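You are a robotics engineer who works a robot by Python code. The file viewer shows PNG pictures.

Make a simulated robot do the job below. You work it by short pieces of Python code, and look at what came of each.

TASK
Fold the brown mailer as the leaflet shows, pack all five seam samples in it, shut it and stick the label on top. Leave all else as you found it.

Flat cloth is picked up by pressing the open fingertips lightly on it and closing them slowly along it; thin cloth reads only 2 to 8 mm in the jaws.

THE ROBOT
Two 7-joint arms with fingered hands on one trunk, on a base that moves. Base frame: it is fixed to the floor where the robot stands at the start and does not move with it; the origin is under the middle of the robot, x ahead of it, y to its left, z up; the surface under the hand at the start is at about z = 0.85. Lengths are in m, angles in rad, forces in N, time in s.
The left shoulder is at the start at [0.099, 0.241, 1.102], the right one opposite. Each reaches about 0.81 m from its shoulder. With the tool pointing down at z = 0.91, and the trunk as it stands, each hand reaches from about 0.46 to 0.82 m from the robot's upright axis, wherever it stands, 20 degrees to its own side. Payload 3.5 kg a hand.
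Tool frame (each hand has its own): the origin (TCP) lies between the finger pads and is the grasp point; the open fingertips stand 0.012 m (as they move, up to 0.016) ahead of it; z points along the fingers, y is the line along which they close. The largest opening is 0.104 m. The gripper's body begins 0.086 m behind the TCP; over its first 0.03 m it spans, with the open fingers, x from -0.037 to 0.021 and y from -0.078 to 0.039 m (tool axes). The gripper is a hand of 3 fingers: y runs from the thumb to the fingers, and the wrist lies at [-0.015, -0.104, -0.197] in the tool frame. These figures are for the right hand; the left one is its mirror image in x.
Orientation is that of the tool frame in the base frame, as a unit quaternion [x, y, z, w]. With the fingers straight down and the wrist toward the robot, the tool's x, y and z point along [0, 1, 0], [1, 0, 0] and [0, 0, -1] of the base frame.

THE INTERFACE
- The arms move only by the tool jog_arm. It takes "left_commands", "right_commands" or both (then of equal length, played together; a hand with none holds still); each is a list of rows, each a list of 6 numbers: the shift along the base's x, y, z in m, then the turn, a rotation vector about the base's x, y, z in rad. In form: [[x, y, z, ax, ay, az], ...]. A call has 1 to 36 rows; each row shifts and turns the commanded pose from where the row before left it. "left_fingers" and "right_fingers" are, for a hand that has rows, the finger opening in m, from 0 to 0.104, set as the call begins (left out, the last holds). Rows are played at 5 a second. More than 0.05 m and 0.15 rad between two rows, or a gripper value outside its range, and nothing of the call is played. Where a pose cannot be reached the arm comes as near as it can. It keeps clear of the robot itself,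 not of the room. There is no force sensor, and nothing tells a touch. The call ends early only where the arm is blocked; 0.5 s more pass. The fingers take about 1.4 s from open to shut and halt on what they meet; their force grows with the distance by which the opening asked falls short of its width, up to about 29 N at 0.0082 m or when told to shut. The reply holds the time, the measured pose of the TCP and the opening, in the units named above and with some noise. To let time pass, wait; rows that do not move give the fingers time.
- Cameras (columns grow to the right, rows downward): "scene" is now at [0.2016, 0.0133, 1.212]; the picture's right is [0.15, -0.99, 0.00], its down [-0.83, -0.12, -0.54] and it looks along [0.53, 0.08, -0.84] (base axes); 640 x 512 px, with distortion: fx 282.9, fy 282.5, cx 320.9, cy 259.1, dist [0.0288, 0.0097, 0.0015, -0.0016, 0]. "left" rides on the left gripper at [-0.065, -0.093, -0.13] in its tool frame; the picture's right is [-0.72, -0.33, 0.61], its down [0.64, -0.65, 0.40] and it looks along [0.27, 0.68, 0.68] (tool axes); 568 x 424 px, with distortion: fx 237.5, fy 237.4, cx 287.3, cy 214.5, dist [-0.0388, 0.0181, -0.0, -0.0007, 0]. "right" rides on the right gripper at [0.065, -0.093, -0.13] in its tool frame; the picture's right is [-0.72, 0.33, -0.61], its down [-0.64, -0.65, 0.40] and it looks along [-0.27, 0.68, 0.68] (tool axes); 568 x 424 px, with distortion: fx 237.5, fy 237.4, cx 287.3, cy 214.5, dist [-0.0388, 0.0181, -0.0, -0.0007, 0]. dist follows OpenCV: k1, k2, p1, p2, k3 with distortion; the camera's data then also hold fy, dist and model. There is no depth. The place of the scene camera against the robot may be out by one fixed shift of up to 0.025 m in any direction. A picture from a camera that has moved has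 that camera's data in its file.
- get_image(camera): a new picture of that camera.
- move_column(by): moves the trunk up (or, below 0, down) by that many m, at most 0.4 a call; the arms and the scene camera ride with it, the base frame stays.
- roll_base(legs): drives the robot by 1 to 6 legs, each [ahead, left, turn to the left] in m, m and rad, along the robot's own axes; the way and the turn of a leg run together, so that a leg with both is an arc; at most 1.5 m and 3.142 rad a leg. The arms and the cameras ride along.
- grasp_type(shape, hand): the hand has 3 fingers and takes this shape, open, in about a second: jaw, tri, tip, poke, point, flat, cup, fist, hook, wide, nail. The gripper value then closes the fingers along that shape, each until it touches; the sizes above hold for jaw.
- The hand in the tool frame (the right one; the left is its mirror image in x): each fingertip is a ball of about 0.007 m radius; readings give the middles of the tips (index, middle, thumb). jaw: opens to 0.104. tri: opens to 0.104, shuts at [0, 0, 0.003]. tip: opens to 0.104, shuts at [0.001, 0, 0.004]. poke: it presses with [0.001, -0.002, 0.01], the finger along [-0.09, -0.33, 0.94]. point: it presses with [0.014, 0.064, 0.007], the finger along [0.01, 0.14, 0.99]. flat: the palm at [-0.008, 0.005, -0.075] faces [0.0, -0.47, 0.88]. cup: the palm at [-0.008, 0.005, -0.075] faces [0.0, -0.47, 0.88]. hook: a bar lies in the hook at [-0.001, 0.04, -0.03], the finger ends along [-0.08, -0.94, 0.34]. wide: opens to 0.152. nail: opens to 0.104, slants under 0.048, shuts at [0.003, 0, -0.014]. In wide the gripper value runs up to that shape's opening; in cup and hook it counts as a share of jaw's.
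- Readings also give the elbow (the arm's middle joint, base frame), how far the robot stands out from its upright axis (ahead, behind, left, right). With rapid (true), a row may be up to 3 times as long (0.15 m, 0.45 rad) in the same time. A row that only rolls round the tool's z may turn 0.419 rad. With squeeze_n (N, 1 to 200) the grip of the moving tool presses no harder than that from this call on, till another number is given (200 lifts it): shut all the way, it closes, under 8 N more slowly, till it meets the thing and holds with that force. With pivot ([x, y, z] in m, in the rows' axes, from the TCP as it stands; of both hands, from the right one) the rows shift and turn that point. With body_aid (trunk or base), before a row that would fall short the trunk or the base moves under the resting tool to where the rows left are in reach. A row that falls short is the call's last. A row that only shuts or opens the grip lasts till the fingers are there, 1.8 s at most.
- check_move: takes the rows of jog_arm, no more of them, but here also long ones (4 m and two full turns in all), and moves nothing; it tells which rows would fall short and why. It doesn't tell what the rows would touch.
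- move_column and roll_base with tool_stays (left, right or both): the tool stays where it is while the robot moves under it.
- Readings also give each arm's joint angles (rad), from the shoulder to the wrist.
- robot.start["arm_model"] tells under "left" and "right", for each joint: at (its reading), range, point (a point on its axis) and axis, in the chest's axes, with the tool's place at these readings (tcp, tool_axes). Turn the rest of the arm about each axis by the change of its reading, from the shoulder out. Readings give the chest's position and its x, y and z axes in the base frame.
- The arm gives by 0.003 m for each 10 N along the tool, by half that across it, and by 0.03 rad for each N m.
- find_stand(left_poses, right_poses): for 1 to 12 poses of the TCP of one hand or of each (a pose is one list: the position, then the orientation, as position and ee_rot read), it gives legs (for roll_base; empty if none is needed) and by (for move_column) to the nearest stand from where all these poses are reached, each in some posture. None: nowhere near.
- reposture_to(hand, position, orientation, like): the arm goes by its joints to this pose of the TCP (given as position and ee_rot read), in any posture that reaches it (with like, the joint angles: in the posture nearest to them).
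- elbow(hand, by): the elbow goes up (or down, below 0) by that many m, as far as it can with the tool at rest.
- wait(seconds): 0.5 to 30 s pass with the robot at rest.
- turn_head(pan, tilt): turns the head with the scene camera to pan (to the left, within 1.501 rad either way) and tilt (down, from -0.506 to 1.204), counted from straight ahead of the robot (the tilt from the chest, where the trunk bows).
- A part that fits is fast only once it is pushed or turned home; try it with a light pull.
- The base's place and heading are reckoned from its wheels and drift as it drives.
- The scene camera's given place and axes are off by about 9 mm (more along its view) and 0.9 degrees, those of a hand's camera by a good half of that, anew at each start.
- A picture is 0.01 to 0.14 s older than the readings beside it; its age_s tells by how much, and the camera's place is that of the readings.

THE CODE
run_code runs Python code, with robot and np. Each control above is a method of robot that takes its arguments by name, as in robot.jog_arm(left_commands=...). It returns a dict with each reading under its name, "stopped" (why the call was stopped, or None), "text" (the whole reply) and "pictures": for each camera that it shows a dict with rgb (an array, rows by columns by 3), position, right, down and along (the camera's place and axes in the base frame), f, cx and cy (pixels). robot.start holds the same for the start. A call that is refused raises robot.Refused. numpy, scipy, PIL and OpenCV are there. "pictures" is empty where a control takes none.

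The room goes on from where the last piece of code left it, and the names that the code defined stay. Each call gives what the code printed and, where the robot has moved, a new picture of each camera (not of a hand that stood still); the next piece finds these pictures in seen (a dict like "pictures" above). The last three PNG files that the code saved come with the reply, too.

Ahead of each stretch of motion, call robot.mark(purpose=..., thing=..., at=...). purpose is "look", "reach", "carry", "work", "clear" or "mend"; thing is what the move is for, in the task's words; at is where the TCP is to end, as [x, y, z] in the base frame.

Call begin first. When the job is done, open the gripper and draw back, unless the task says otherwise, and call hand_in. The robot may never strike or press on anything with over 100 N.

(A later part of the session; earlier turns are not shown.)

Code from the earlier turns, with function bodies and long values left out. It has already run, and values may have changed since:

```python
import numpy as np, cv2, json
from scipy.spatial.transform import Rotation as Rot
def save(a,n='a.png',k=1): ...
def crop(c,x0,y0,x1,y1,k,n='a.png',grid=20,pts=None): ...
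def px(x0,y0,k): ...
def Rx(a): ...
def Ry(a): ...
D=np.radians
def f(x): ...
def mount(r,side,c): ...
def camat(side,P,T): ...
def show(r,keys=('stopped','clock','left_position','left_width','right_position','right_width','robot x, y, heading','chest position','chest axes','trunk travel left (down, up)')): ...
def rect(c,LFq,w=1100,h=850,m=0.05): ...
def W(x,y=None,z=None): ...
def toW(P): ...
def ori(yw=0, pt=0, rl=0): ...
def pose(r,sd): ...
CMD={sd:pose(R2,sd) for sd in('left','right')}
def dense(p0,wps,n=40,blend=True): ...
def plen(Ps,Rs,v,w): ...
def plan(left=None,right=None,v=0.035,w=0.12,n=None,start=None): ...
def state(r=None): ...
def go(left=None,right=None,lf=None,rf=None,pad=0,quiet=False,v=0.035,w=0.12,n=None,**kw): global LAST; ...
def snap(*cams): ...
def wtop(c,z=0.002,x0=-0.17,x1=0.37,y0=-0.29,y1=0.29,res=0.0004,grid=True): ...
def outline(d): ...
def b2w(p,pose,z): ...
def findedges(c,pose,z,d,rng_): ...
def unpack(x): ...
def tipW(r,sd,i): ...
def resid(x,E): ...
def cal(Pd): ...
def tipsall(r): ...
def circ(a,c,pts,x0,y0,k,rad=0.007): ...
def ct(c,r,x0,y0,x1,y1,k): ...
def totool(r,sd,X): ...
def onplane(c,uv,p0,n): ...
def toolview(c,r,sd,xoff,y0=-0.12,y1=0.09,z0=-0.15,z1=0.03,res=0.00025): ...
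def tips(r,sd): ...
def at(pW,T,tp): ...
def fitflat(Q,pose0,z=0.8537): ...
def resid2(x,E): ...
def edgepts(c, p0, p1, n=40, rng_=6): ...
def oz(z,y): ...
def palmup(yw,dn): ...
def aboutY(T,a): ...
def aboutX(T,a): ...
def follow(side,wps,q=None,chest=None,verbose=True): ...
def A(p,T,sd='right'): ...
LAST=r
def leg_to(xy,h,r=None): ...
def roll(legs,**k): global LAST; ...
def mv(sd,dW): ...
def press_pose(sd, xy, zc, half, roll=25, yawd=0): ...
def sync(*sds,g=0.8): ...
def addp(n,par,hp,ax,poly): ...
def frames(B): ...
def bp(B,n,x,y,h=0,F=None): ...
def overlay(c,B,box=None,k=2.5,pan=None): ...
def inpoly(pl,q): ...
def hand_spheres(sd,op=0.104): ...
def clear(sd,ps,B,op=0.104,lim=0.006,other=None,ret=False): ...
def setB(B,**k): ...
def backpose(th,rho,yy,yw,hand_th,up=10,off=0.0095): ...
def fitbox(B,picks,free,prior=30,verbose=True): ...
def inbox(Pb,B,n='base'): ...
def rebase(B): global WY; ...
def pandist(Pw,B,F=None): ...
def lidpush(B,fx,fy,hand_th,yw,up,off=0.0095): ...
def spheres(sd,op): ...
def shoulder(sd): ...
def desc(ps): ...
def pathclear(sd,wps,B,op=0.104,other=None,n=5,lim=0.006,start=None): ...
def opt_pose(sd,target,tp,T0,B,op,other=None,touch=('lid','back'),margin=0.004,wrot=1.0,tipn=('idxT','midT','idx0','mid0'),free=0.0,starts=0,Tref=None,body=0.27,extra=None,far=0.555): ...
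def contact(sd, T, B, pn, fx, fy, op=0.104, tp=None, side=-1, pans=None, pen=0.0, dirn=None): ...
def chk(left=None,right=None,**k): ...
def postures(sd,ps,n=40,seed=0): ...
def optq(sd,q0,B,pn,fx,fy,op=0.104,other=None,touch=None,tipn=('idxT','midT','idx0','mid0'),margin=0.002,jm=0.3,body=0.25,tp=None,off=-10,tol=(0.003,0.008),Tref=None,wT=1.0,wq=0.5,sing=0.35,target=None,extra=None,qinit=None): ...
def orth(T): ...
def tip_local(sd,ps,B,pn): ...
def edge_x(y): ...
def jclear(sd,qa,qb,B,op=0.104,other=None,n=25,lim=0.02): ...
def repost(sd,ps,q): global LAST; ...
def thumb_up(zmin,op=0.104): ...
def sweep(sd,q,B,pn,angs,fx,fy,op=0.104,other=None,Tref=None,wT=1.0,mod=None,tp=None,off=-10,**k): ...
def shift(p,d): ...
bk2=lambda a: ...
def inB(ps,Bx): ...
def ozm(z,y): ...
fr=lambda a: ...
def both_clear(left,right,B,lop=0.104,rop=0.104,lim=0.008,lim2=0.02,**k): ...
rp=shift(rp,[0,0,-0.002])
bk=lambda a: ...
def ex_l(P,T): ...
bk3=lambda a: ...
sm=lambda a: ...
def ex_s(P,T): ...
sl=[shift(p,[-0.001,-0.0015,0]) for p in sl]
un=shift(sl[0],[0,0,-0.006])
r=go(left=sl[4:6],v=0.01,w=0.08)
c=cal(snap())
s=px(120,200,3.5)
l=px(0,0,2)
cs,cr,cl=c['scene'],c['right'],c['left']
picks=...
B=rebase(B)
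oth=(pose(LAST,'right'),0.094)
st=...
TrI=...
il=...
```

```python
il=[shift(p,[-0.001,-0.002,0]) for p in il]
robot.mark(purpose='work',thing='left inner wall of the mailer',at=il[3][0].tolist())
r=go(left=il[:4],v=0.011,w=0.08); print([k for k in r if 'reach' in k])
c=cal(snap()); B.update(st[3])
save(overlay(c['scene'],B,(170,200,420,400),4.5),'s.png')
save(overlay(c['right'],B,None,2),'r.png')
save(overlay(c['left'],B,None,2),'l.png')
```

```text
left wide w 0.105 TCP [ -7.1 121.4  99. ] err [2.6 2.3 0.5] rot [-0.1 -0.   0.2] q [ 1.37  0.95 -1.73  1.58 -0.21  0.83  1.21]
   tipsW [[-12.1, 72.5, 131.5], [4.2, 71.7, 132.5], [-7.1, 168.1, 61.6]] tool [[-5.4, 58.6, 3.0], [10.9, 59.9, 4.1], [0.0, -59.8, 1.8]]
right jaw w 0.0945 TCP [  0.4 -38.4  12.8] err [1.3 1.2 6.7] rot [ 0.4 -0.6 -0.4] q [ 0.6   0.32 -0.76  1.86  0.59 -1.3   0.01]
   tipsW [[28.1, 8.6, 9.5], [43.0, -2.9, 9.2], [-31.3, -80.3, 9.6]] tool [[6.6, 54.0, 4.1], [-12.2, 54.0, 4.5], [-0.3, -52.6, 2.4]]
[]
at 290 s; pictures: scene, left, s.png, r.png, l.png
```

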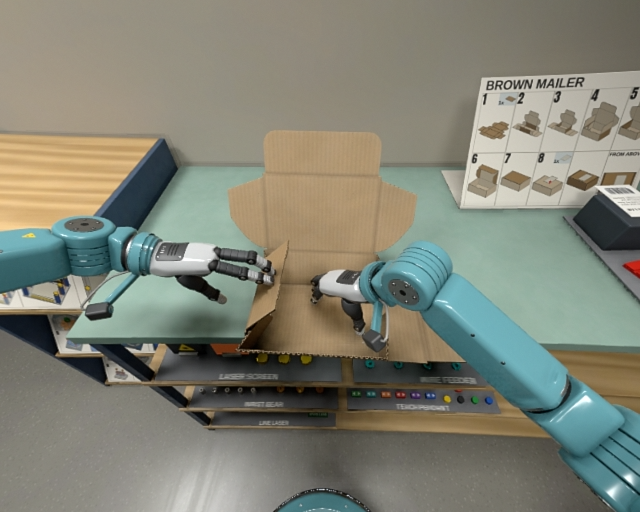

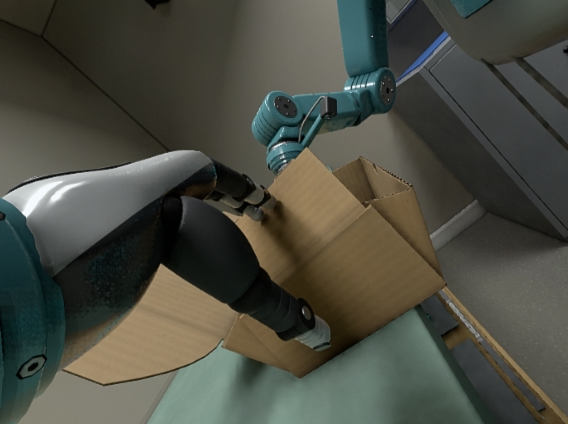

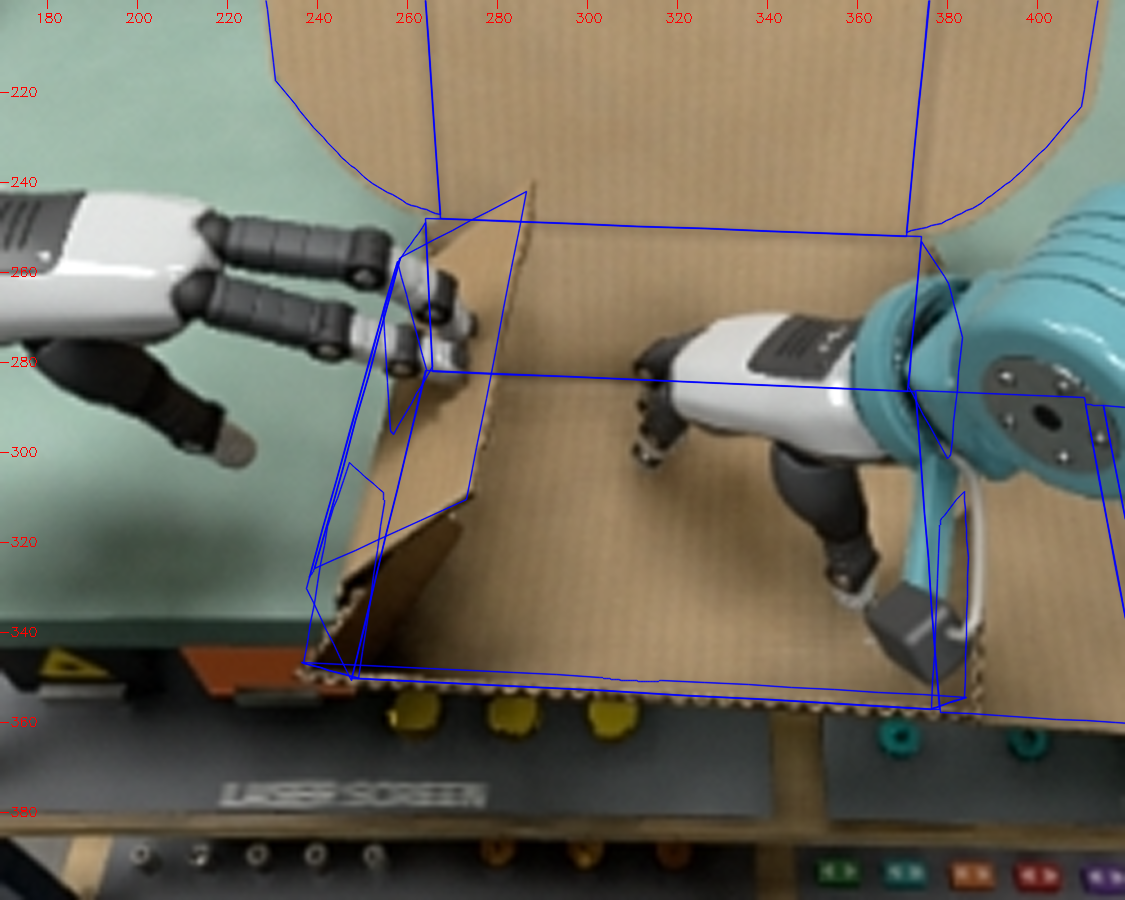

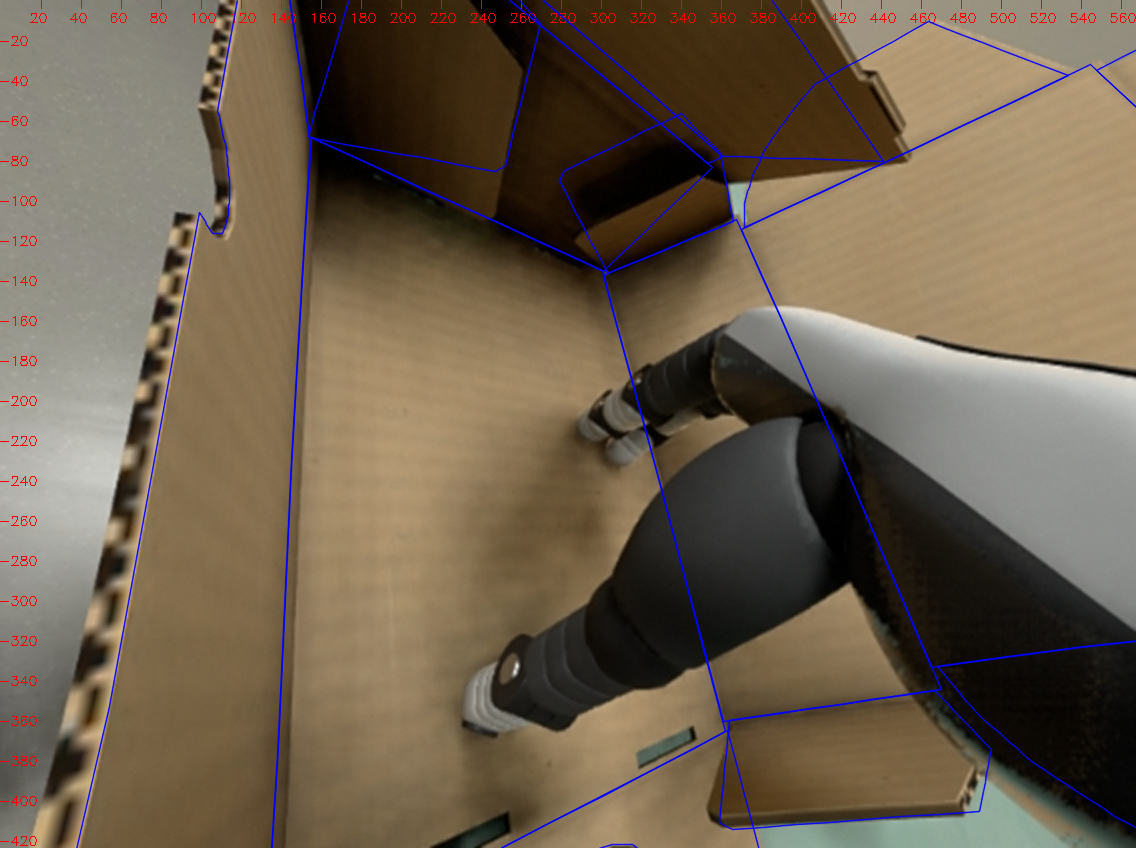

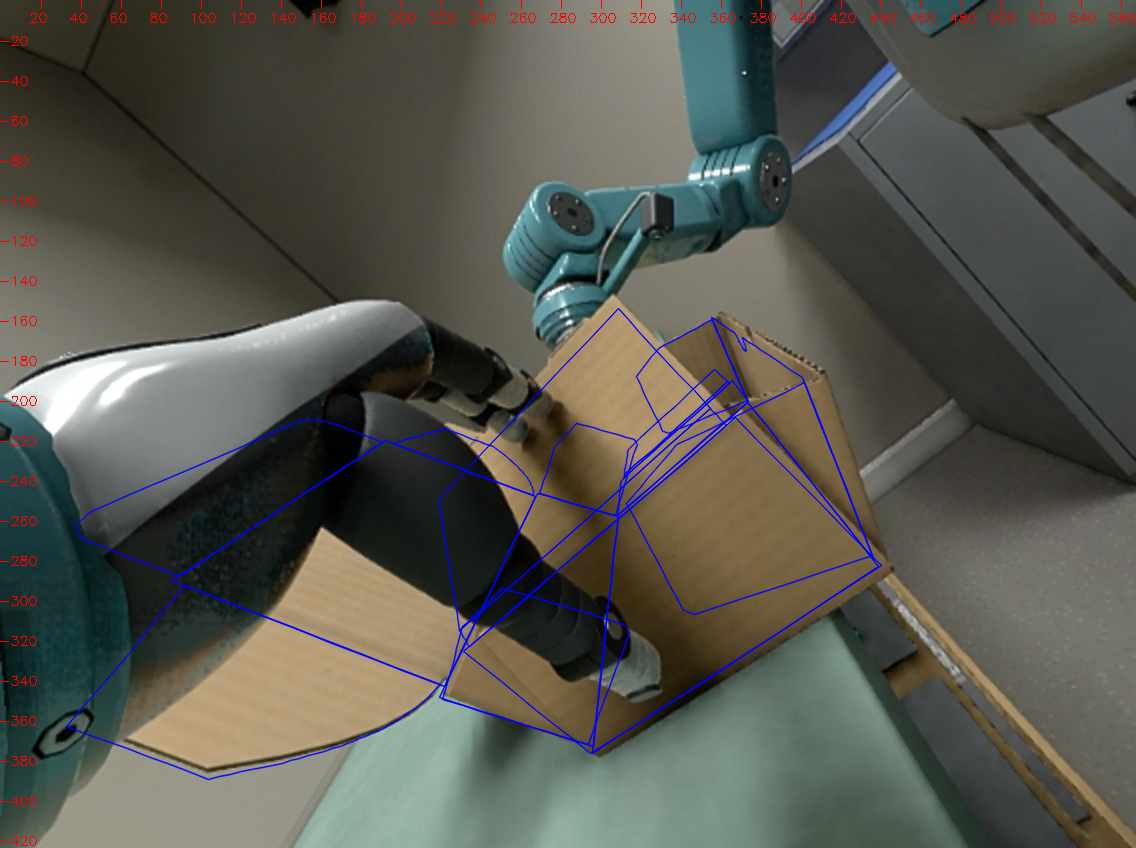

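```python
s=px(170,200,4.5); l=px(0,0,2); cs,cr,cl=c['scene'],c['right'],c['left']
crop(cl,290,130,460,300,6,'l.png'); crop(cs,225,230,305,365,8,'s.png')
picks=[(cs,'innerL',-70,278,s(468,497)),(cs,'innerL',70,278,s(533,181)),(cl,'innerL',-70,278,l(616,295)),(cl,'sideL',-77,195,l(741,411)),(cl,'sideL',-77,116.5,l(890,574)),(cl,'sideL',77,116.5,l(600,755)),(cr,'innerL',70,278,l(910,160)),(cr,'earBL',80,185,l(575,238)),(cr,'earFL',-80,185,l(497,219)),(cl,'front',-153,113,l(826,374)),(cs,'front',-153,113,s(297,672)),(cs,'sideL',-77,195,s(338,597))]
B.update(earFL=118,earBL=120,sideL=100,stripL=18,innerL=18)
B=fitbox(B,picks,['x','y','yaw','front','sideL','stripL','innerL','earFL','earBL'])
```

```text
{'x': -2.7, 'y': 1.6, 'yaw': -0.8, 'front': 68.4, 'sideL': 99.3, 'stripL': 13.7, 'innerL': 21.9, 'earFL': 117.7, 'earBL': 116.6} res [[1.3, -0.2], [1.2, 0.9], [-1.8, 0.2], [-2.9, -0.9], [-1.3, -3.4], [-3.7, -0.5], [-0.7, -2.3], [1.3, -0.4], [-4.9, -3.3], [-4.2, -0.6], [-1.4, 0.7], [-0.8, -0.6]]
at 290 s; pictures: l.png, s.png
```

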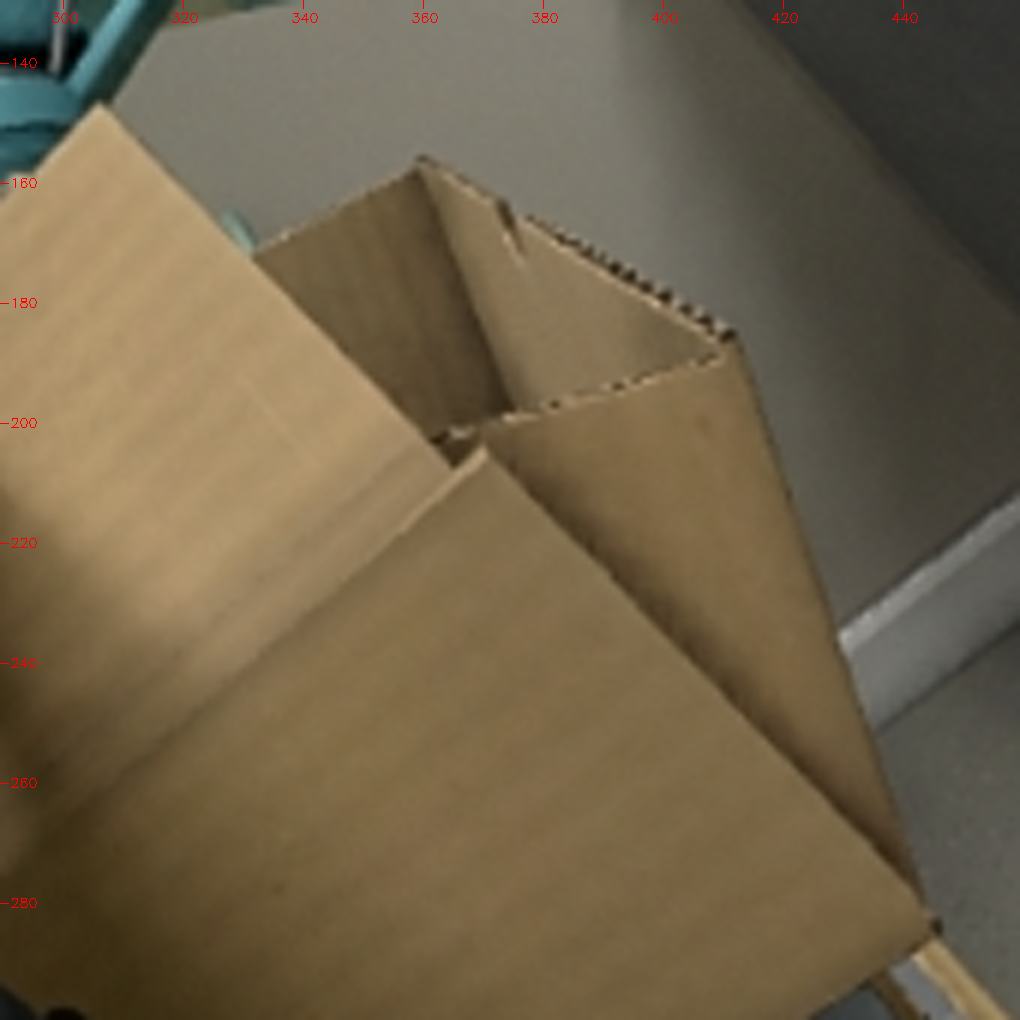

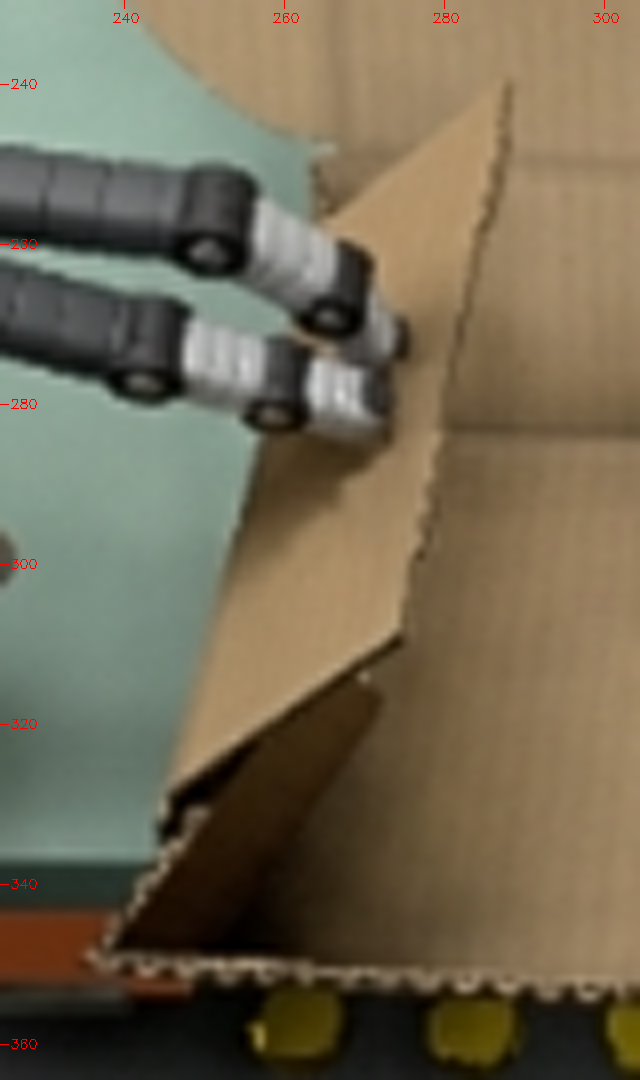

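```python
B.update(x=-1.5,y=1,yaw=-0.4); B=rebase(B)
Bq=dict(B); Bq.update(earFL=92,earBL=92)
st=[dict(stripL=30,innerL=30,sideL=95),dict(stripL=39,innerL=39,sideL=91)]
il,qe=sweep('left',np.array(LAST['left_joint angles']),Bq,'innerL',st,[-4,-4],[258,261],other=oth,Tref=[TrI[3],TrI[4]],wT=5,wq=0.2,margin=0.001,off=-8.5,tol=(0.003,0.003),sing=0.0,touch=('innerL','stripL','sideL'))
il=[shift(p,[-0.002,-0.002,0]) for p in il]
robot.mark(purpose='work',thing='left inner wall of the mailer',at=il[-1][0].tolist())
r=go(left=il,v=0.008,w=0.08); print([k for k in r if 'reach' in k])
c=cal(snap()); B.update(st[-1]); B.update(earFL=95,earBL=95)
save(overlay(c['scene'],B,(170,200,420,400),4.5),'s.png')
save(overlay(c['right'],B,None,2),'r.png')
save(overlay(c['left'],B,None,2),'l.png')
```

```text
{'stripL': 30, 'innerL': 30, 'sideL': 95} 0.0 ('P', [-7.0, 108.0, 86.0], 'z', [0.08, -0.6, -0.8], 'y', [0.01, -0.8, 0.6]) [ 1.34  0.91 -1.72  1.56 -0.21  0.8   1.19] [ -4. 258.  -9.] [('innerL', 'idxT', -0.6)]
{'stripL': 39, 'innerL': 39, 'sideL': 91} 0.0 ('P', [-7.0, 104.0, 75.0], 'z', [0.07, -0.59, -0.81], 'y', [0.01, -0.81, 0.59]) [ 1.34  0.89 -1.74  1.54 -0.22  0.8   1.19] [ -4. 261.  -9.] [('innerL', 'idxT', -0.6)]
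left wide w 0.1058 TCP [ -7.5 103.5  76.2] err [2.  1.1 1.5] rot [-0.6 -0.3  0.2] q [ 1.33  0.9  -1.73  1.55 -0.21  0.79  1.18]
   tipsW [[-13.4, 55.6, 110.0], [4.7, 52.2, 111.2], [-8.1, 150.4, 39.1]] tool [[-6.7, 58.5, 0.9], [11.2, 62.2, 3.4], [0.0, -59.8, 1.8]]
right jaw w 0.0945 TCP [  2.2 -39.5  12.8] err [1.2 1.1 6.7] rot [ 0.4 -0.6 -0.4] q [ 0.6   0.32 -0.76  1.86  0.59 -1.3   0.01]
   tipsW [[29.5, 7.6, 9.5], [43.1, -2.7, 9.8], [-29.3, -81.6, 9.6]] tool [[6.6, 54.0, 4.1], [-10.5, 53.9, 3.9], [-0.3, -52.6, 2.4]]
[]
at 292 s; pictures: scene, left, s.png, r.png, l.png
```

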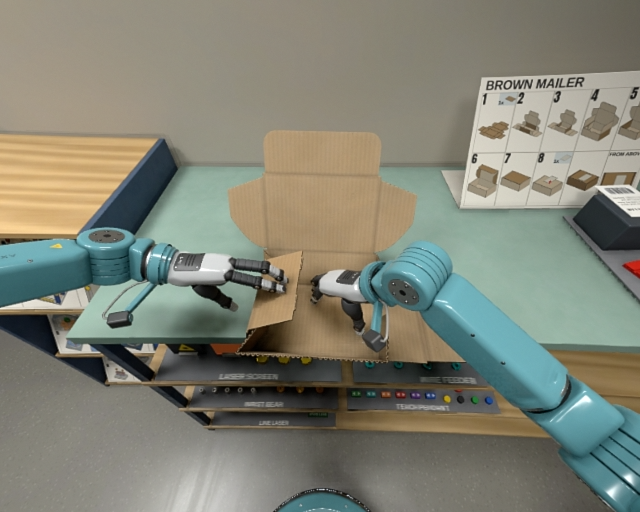

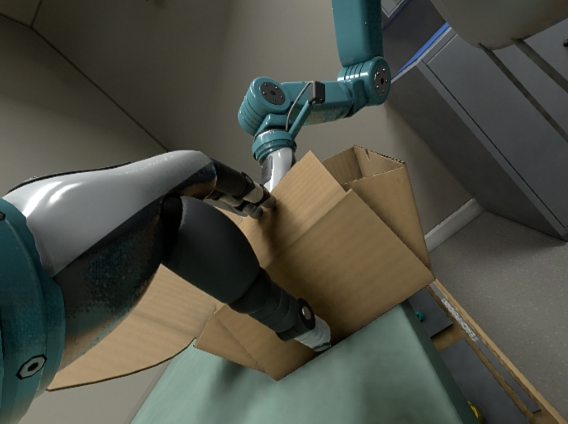

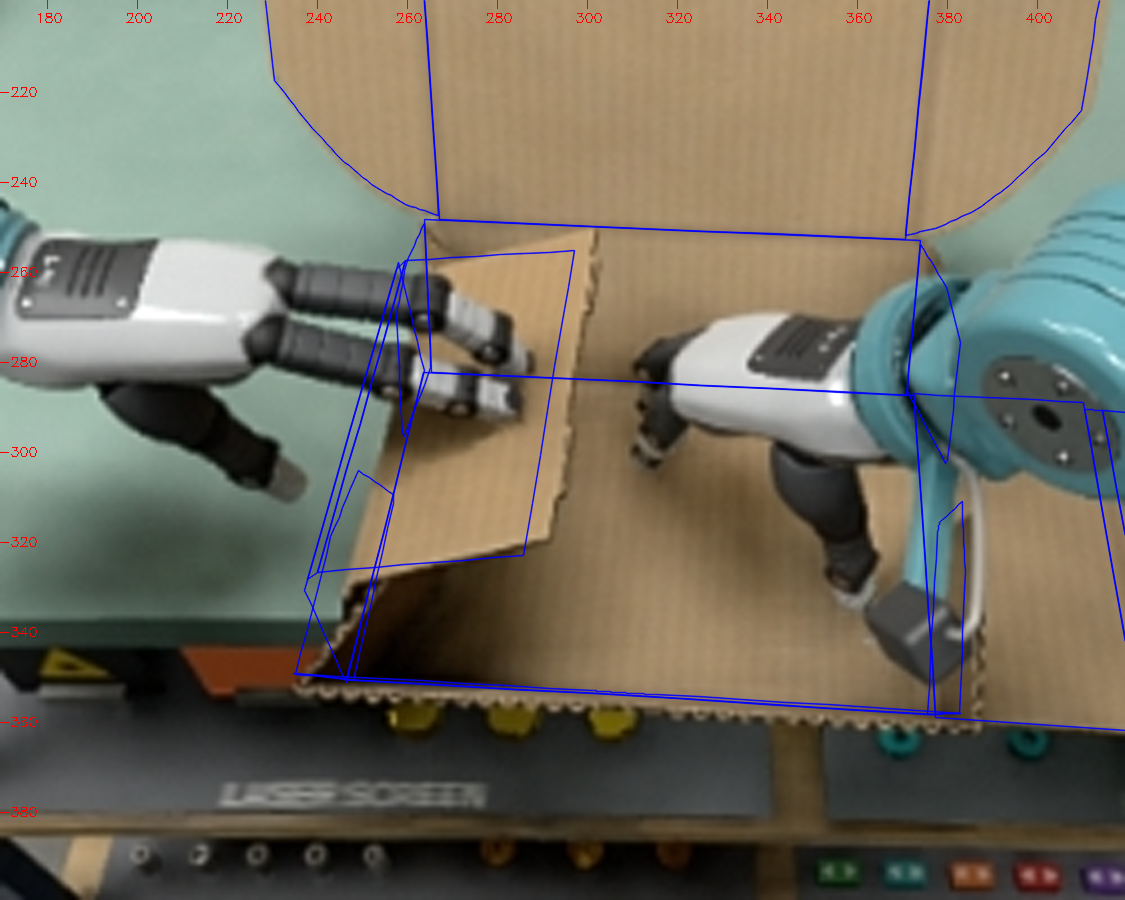

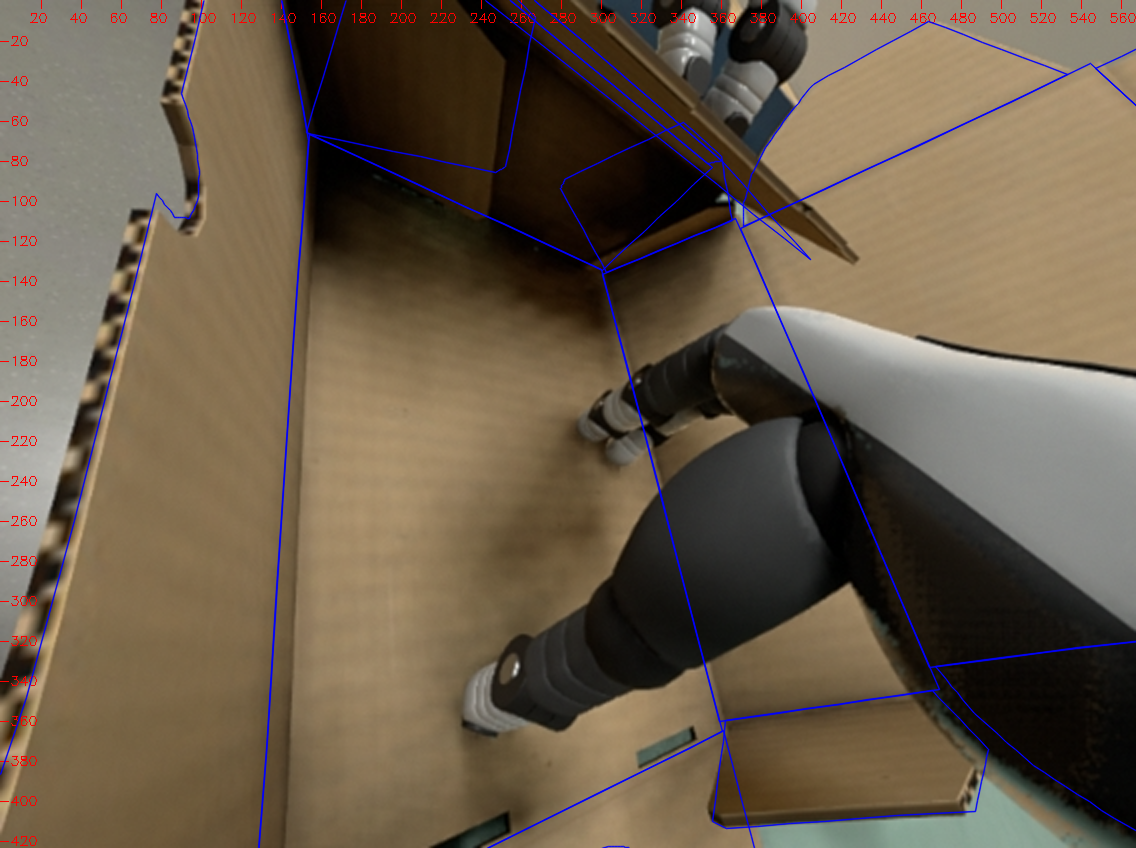

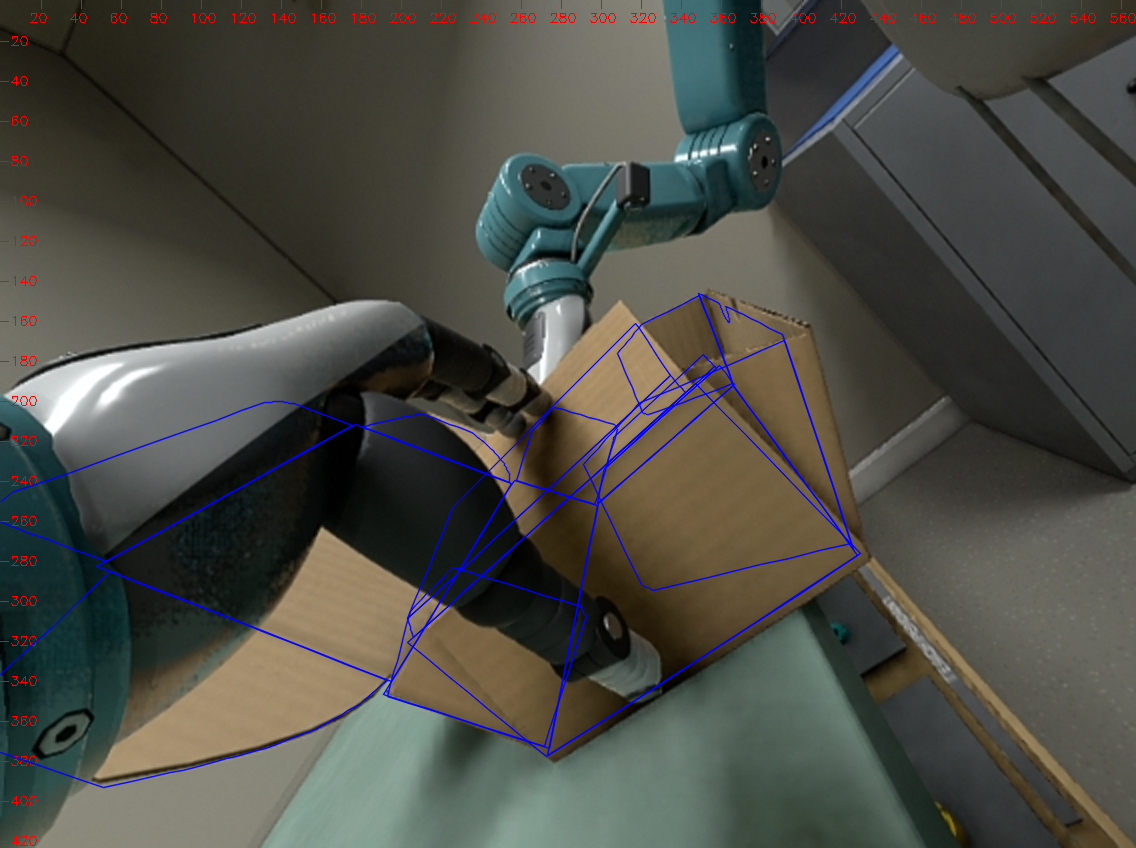

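```python
p=shift(CMD['left'],[0,0.011,-0.008])
robot.mark(purpose='work',thing='left inner wall of the mailer',at=p[0].tolist())
r=go(left=[p],v=0.005)
c=cal(snap()); B.update(sideL=96,stripL=37,innerL=37,earFL=108,earBL=108,front=65)
save(overlay(c['scene'],B,(170,200,420,400),4.5),'s.png')
save(overlay(c['right'],B,None,2),'r.png')
save(overlay(c['left'],B,None,2),'l.png')
```

```text
left wide w 0.1066 TCP [ -9.2 114.8  69.2] err [0.3 1.4 2.5] rot [-0.9 -0.4  0.1] q [ 1.3   0.91 -1.72  1.51 -0.2   0.83  1.15]
   tipsW [[-14.8, 66.4, 101.8], [2.9, 64.8, 102.5], [-9.6, 161.6, 31.9]] tool [[-6.4, 58.2, 2.4], [11.2, 60.1, 4.2], [0.0, -59.8, 1.8]]
right jaw w 0.0945 TCP [  2.1 -39.5  12.8] err [1.1 1.  6.7] rot [ 0.4 -0.6 -0.4] q [ 0.6   0.32 -0.76  1.86  0.59 -1.3   0.01]
   tipsW [[29.4, 7.6, 9.5], [43.0, -2.8, 9.8], [-29.3, -81.7, 9.6]] tool [[6.6, 54.0, 4.1], [-10.5, 53.9, 3.9], [-0.3, -52.6, 2.4]]
at 293 s; pictures: scene, left, s.png, r.png, l.png
```

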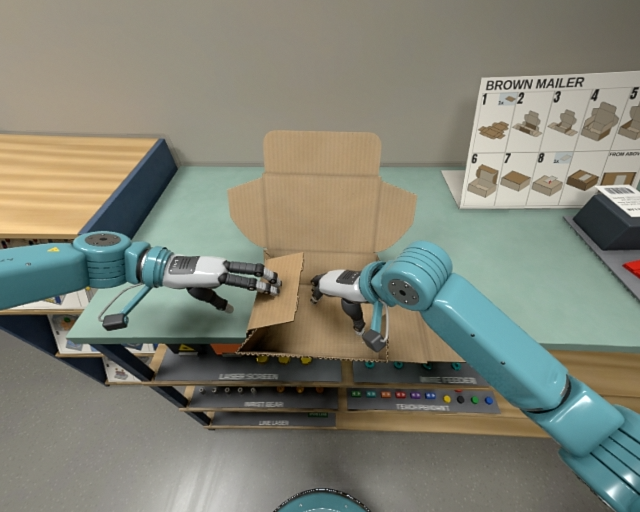

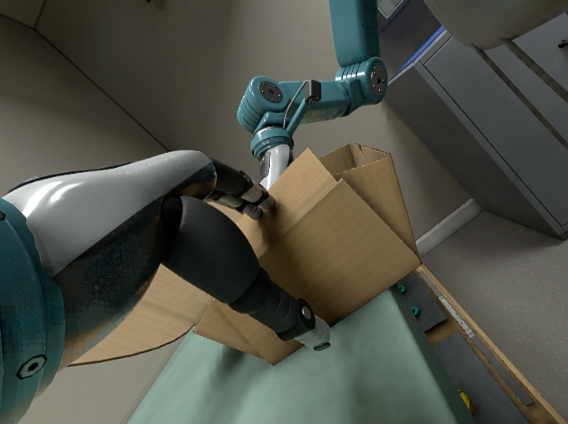

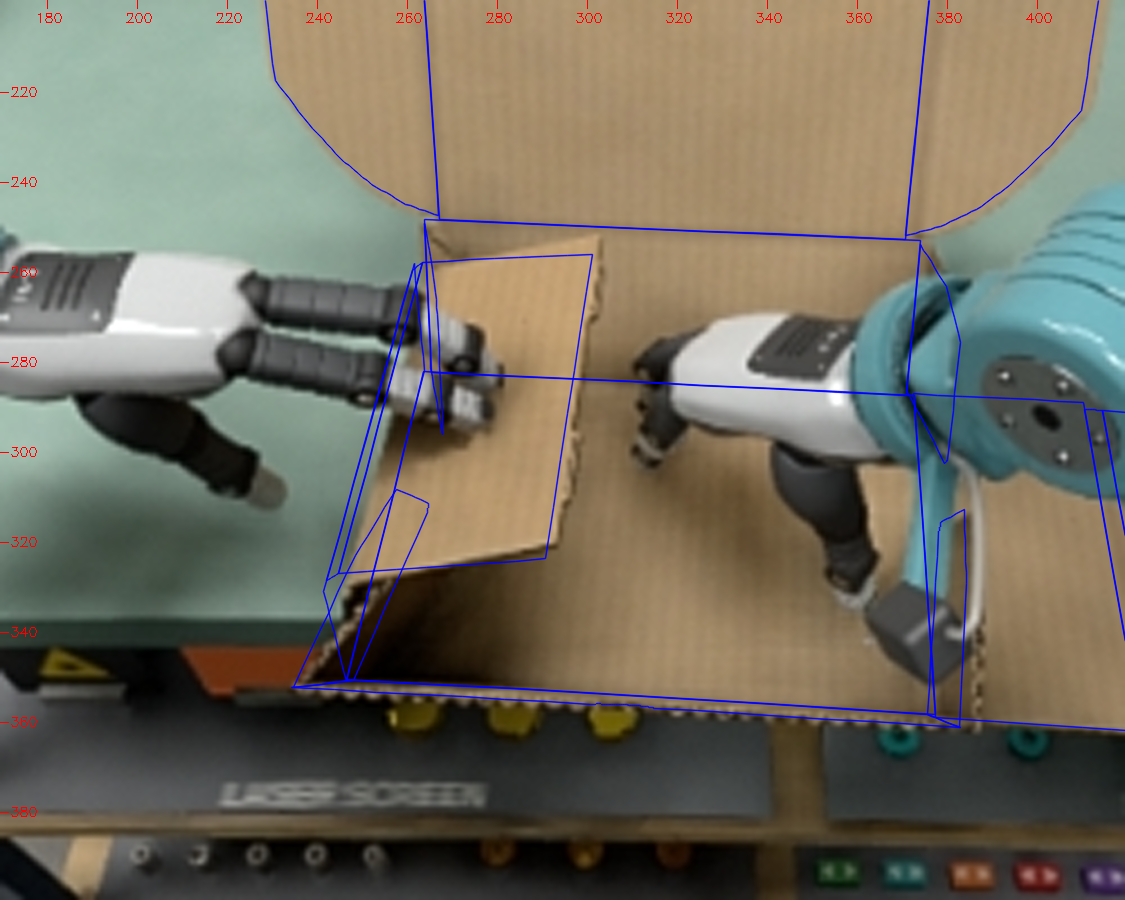

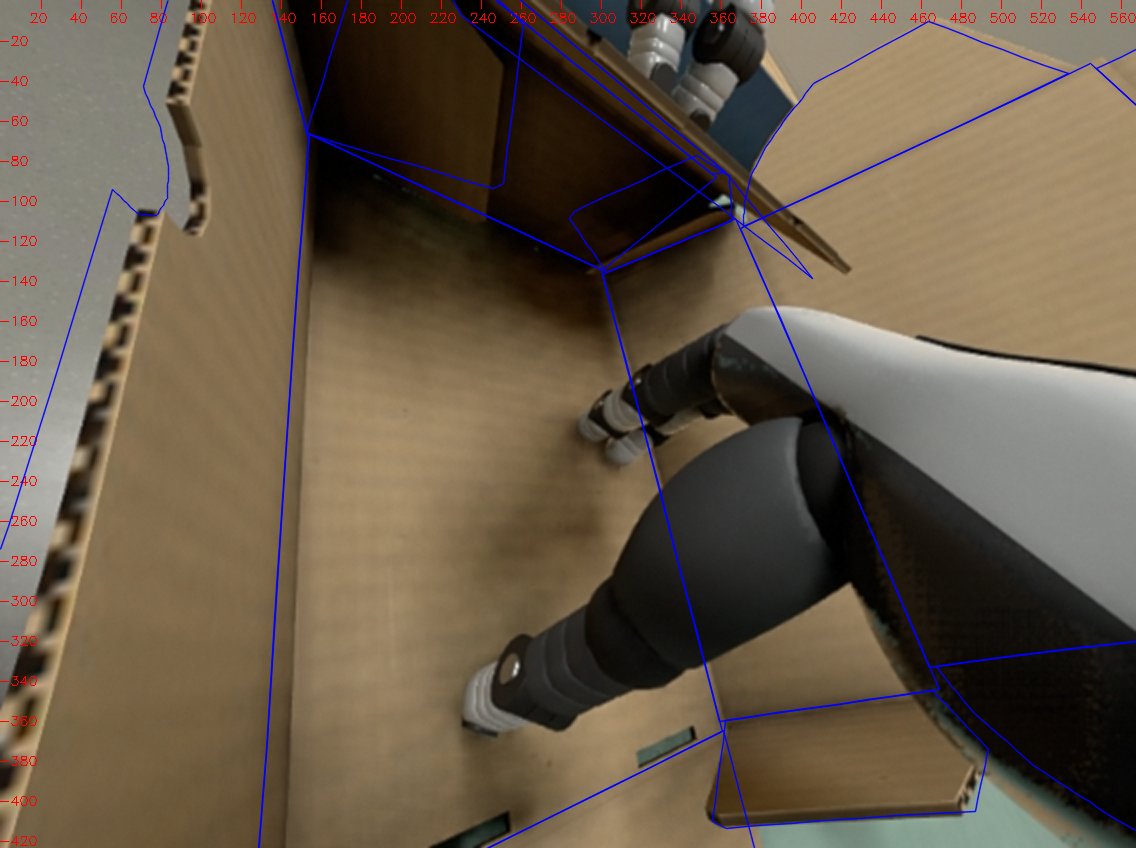

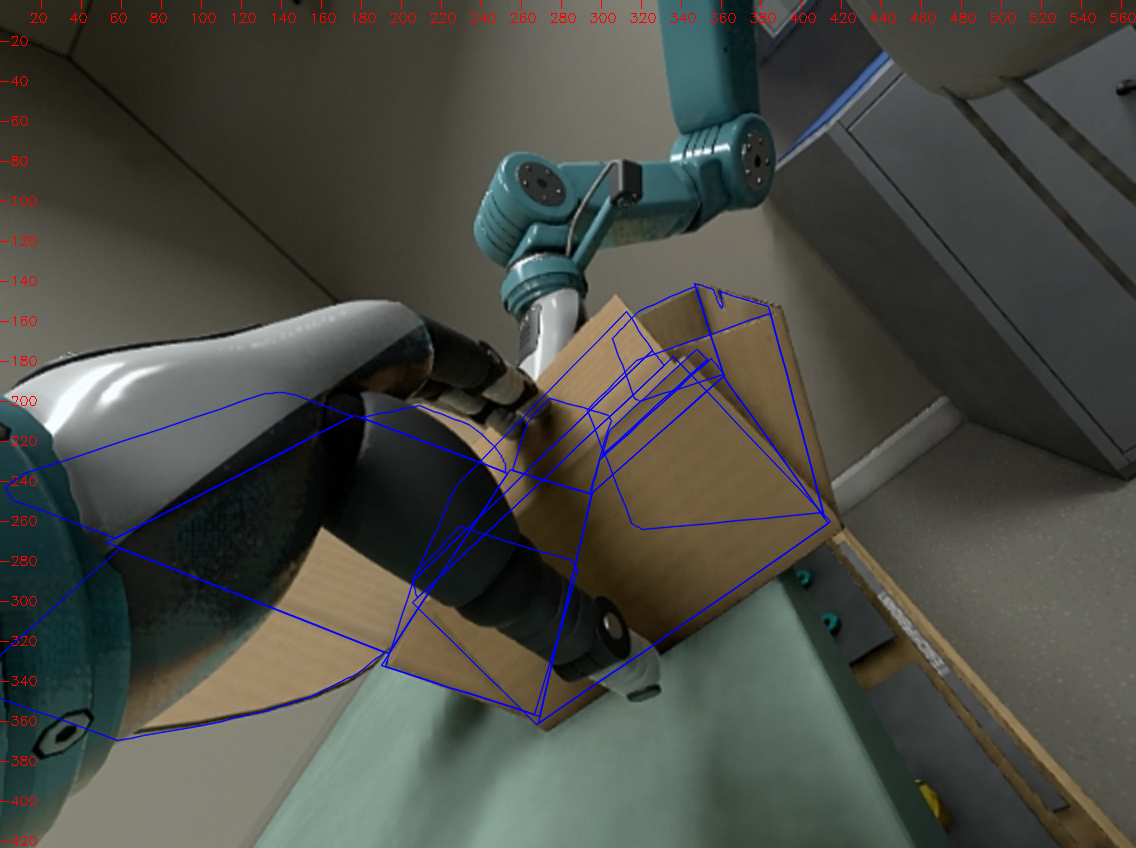

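```python
B.update(sideL=101,stripL=30,innerL=34,earFL=120,earBL=120,front=68,back=61,earFR=86,earBR=83)
def qpose(x,y,zc,op,pitch=5):
    # thumb and middle finger lie level across the ears, crossing 15 mm behind the tips; zc = height of their undersides
    span=op+0.014+0.016*(1-op/0.104); rl=np.arctan2(0.0115,max(span,0.06))
    T=oz([0,np.cos(D(pitch)),-np.sin(D(pitch))],[np.cos(rl),0,np.sin(rl)])
    return at([x,y,zc],T,np.array([-0.0145,0,-0.012]))
qh=qpose(0.002,-0.119,0.112,0.104); print(desc(qh), clear('right',qh,B,0.104,0.03))
u1=shift(rp,[0,-0.008,0.03]); u2=shift(rp,[0,-0.03,0.115])
Tm=Rot.from_rotvec(0.5*Rot.from_matrix(qh[1]@rp[1].T).as_rotvec()).as_matrix()@rp[1]
u3=at([0.0,-0.10,0.135],Tm,np.zeros(3))
lo_=(pose(LAST,'left'),0.104)
pathclear('right',[u1,u2,u3,qh],B,op=0.104,other=lo_,lim=0.012); follow('right',[u1,u2,u3,qh,qpose(0,-0.119,0.068,0.0)])
chk(right=[u1,u2,u3,qh,qpose(0,-0.119,0.068,0.0)],v=0.022,w=0.11);
```

```text
('P', [1.0, -106.0, 125.0], 'z', [-0.0, 1.0, -0.09], 'y', [1.0, 0.01, 0.1]) [('earFR', 'th0', 25.6), ('earBR', 'mid1', 23.2)]
0.0 [('base', 'idxT', -6.5), ('bench', 'idxT', -4.3)]
0.2 [('base', 'idxT', -0.5), ('bench', 'idxT', 1.7)]
0.4 [('base', 'idxT', 5.5), ('bench', 'idxT', 7.7)]
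0.6 [('base', 'idxT', 11.5)]
1.2 [('earFR', 'thT', 9.2)]
1.4 [('earFR', 'thT', 5.2)]
1.6 [('earFR', 'thT', 1.3)]
1.8 [('earFR', 'thT', 10.2)]
[ 0.63  0.34 -0.73  1.91  0.64 -1.38  0.02] 0.0 elbow [-0.21 -0.34  0.13] wrist [-0.05 -0.14  0.23]
[ 0.77  0.36 -0.64  2.04  0.78 -1.6   0.09] 0.0002 elbow [-0.18 -0.35  0.16] wrist [-0.05 -0.16  0.32]
[ 0.36  0.39 -0.16  2.03  1.16 -1.25  0.21] 0.0 elbow [-0.28 -0.38  0.11] wrist [-0.05 -0.29  0.24]
[ 0.02  0.11  0.08  1.92  1.47 -0.94  0.21] 0.0 elbow [-0.38 -0.31  0.07] wrist [-0.1  -0.3   0.12]
[ 0.01  0.06  0.11  1.74  1.64 -0.98 -0.14] 0.0001 elbow [-0.38 -0.29  0.07] wrist [-0.1  -0.31  0.06]
every row is in reach
at 293 s; pictures: scene
```

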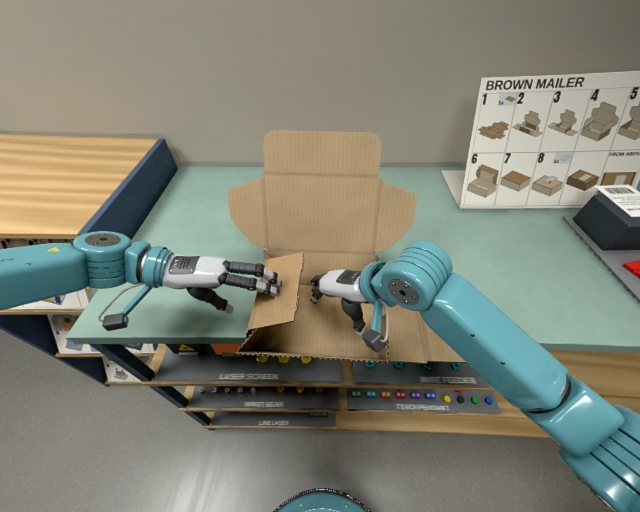

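```python
u1=shift(rp,[0,-0.004,0.025]); u2=shift(rp,[0.003,-0.012,0.115]); u3=at([0.0,-0.085,0.14],Tm,np.zeros(3)); qh=qpose(0.002,-0.119,0.110,0.104,8)
pathclear('right',[u2,u3,qh],B,op=0.104,other=lo_,lim=0.012,start=u1)
robot.mark(purpose='reach',thing='right ears of the mailer, to hold its walls upright',at=qh[0].tolist())
go(right=[u1],v=0.007,quiet=True)
r=go(right=[u2,u3,qh],rf=0.104,v=0.022,w=0.11)
c=cal(snap())
save(overlay(c['scene'],B,(200,200,450,400),4.5),'s.png')
save(overlay(c['right'],B,None,2),'r.png')
save(overlay(c['left'],B,None,2),'l.png')
```

```text
left wide w 0.1024 TCP [ -9.1 115.3  69.7] err [0.3 1.9 3. ] rot [-0.8 -0.2 -0.1] q [ 1.31  0.91 -1.72  1.52 -0.21  0.83  1.16]
   tipsW [[-14.3, 70.8, 96.2], [2.5, 65.8, 102.3], [-9.5, 162.1, 32.4]] tool [[-6.0, 51.4, 5.0], [10.8, 59.3, 4.3], [0.0, -59.8, 1.8]]
right jaw w 0.1037 TCP [   1.  -103.6  122.7] err [0.4 1.5 0.1] rot [-0.2  0.1  0. ] q [ 0.02  0.22 -0.01  1.96  1.45 -0.84  0.28]
   tipsW [[57.8, -99.2, 133.5], [60.3, -100.9, 117.4], [-57.6, -102.2, 116.9]] tool [[5.9, 57.6, 2.8], [-10.5, 58.5, 3.4], [0.1, -58.9, 2.3]]
at 300 s; pictures: scene, right, left, s.png, r.png, l.png
```

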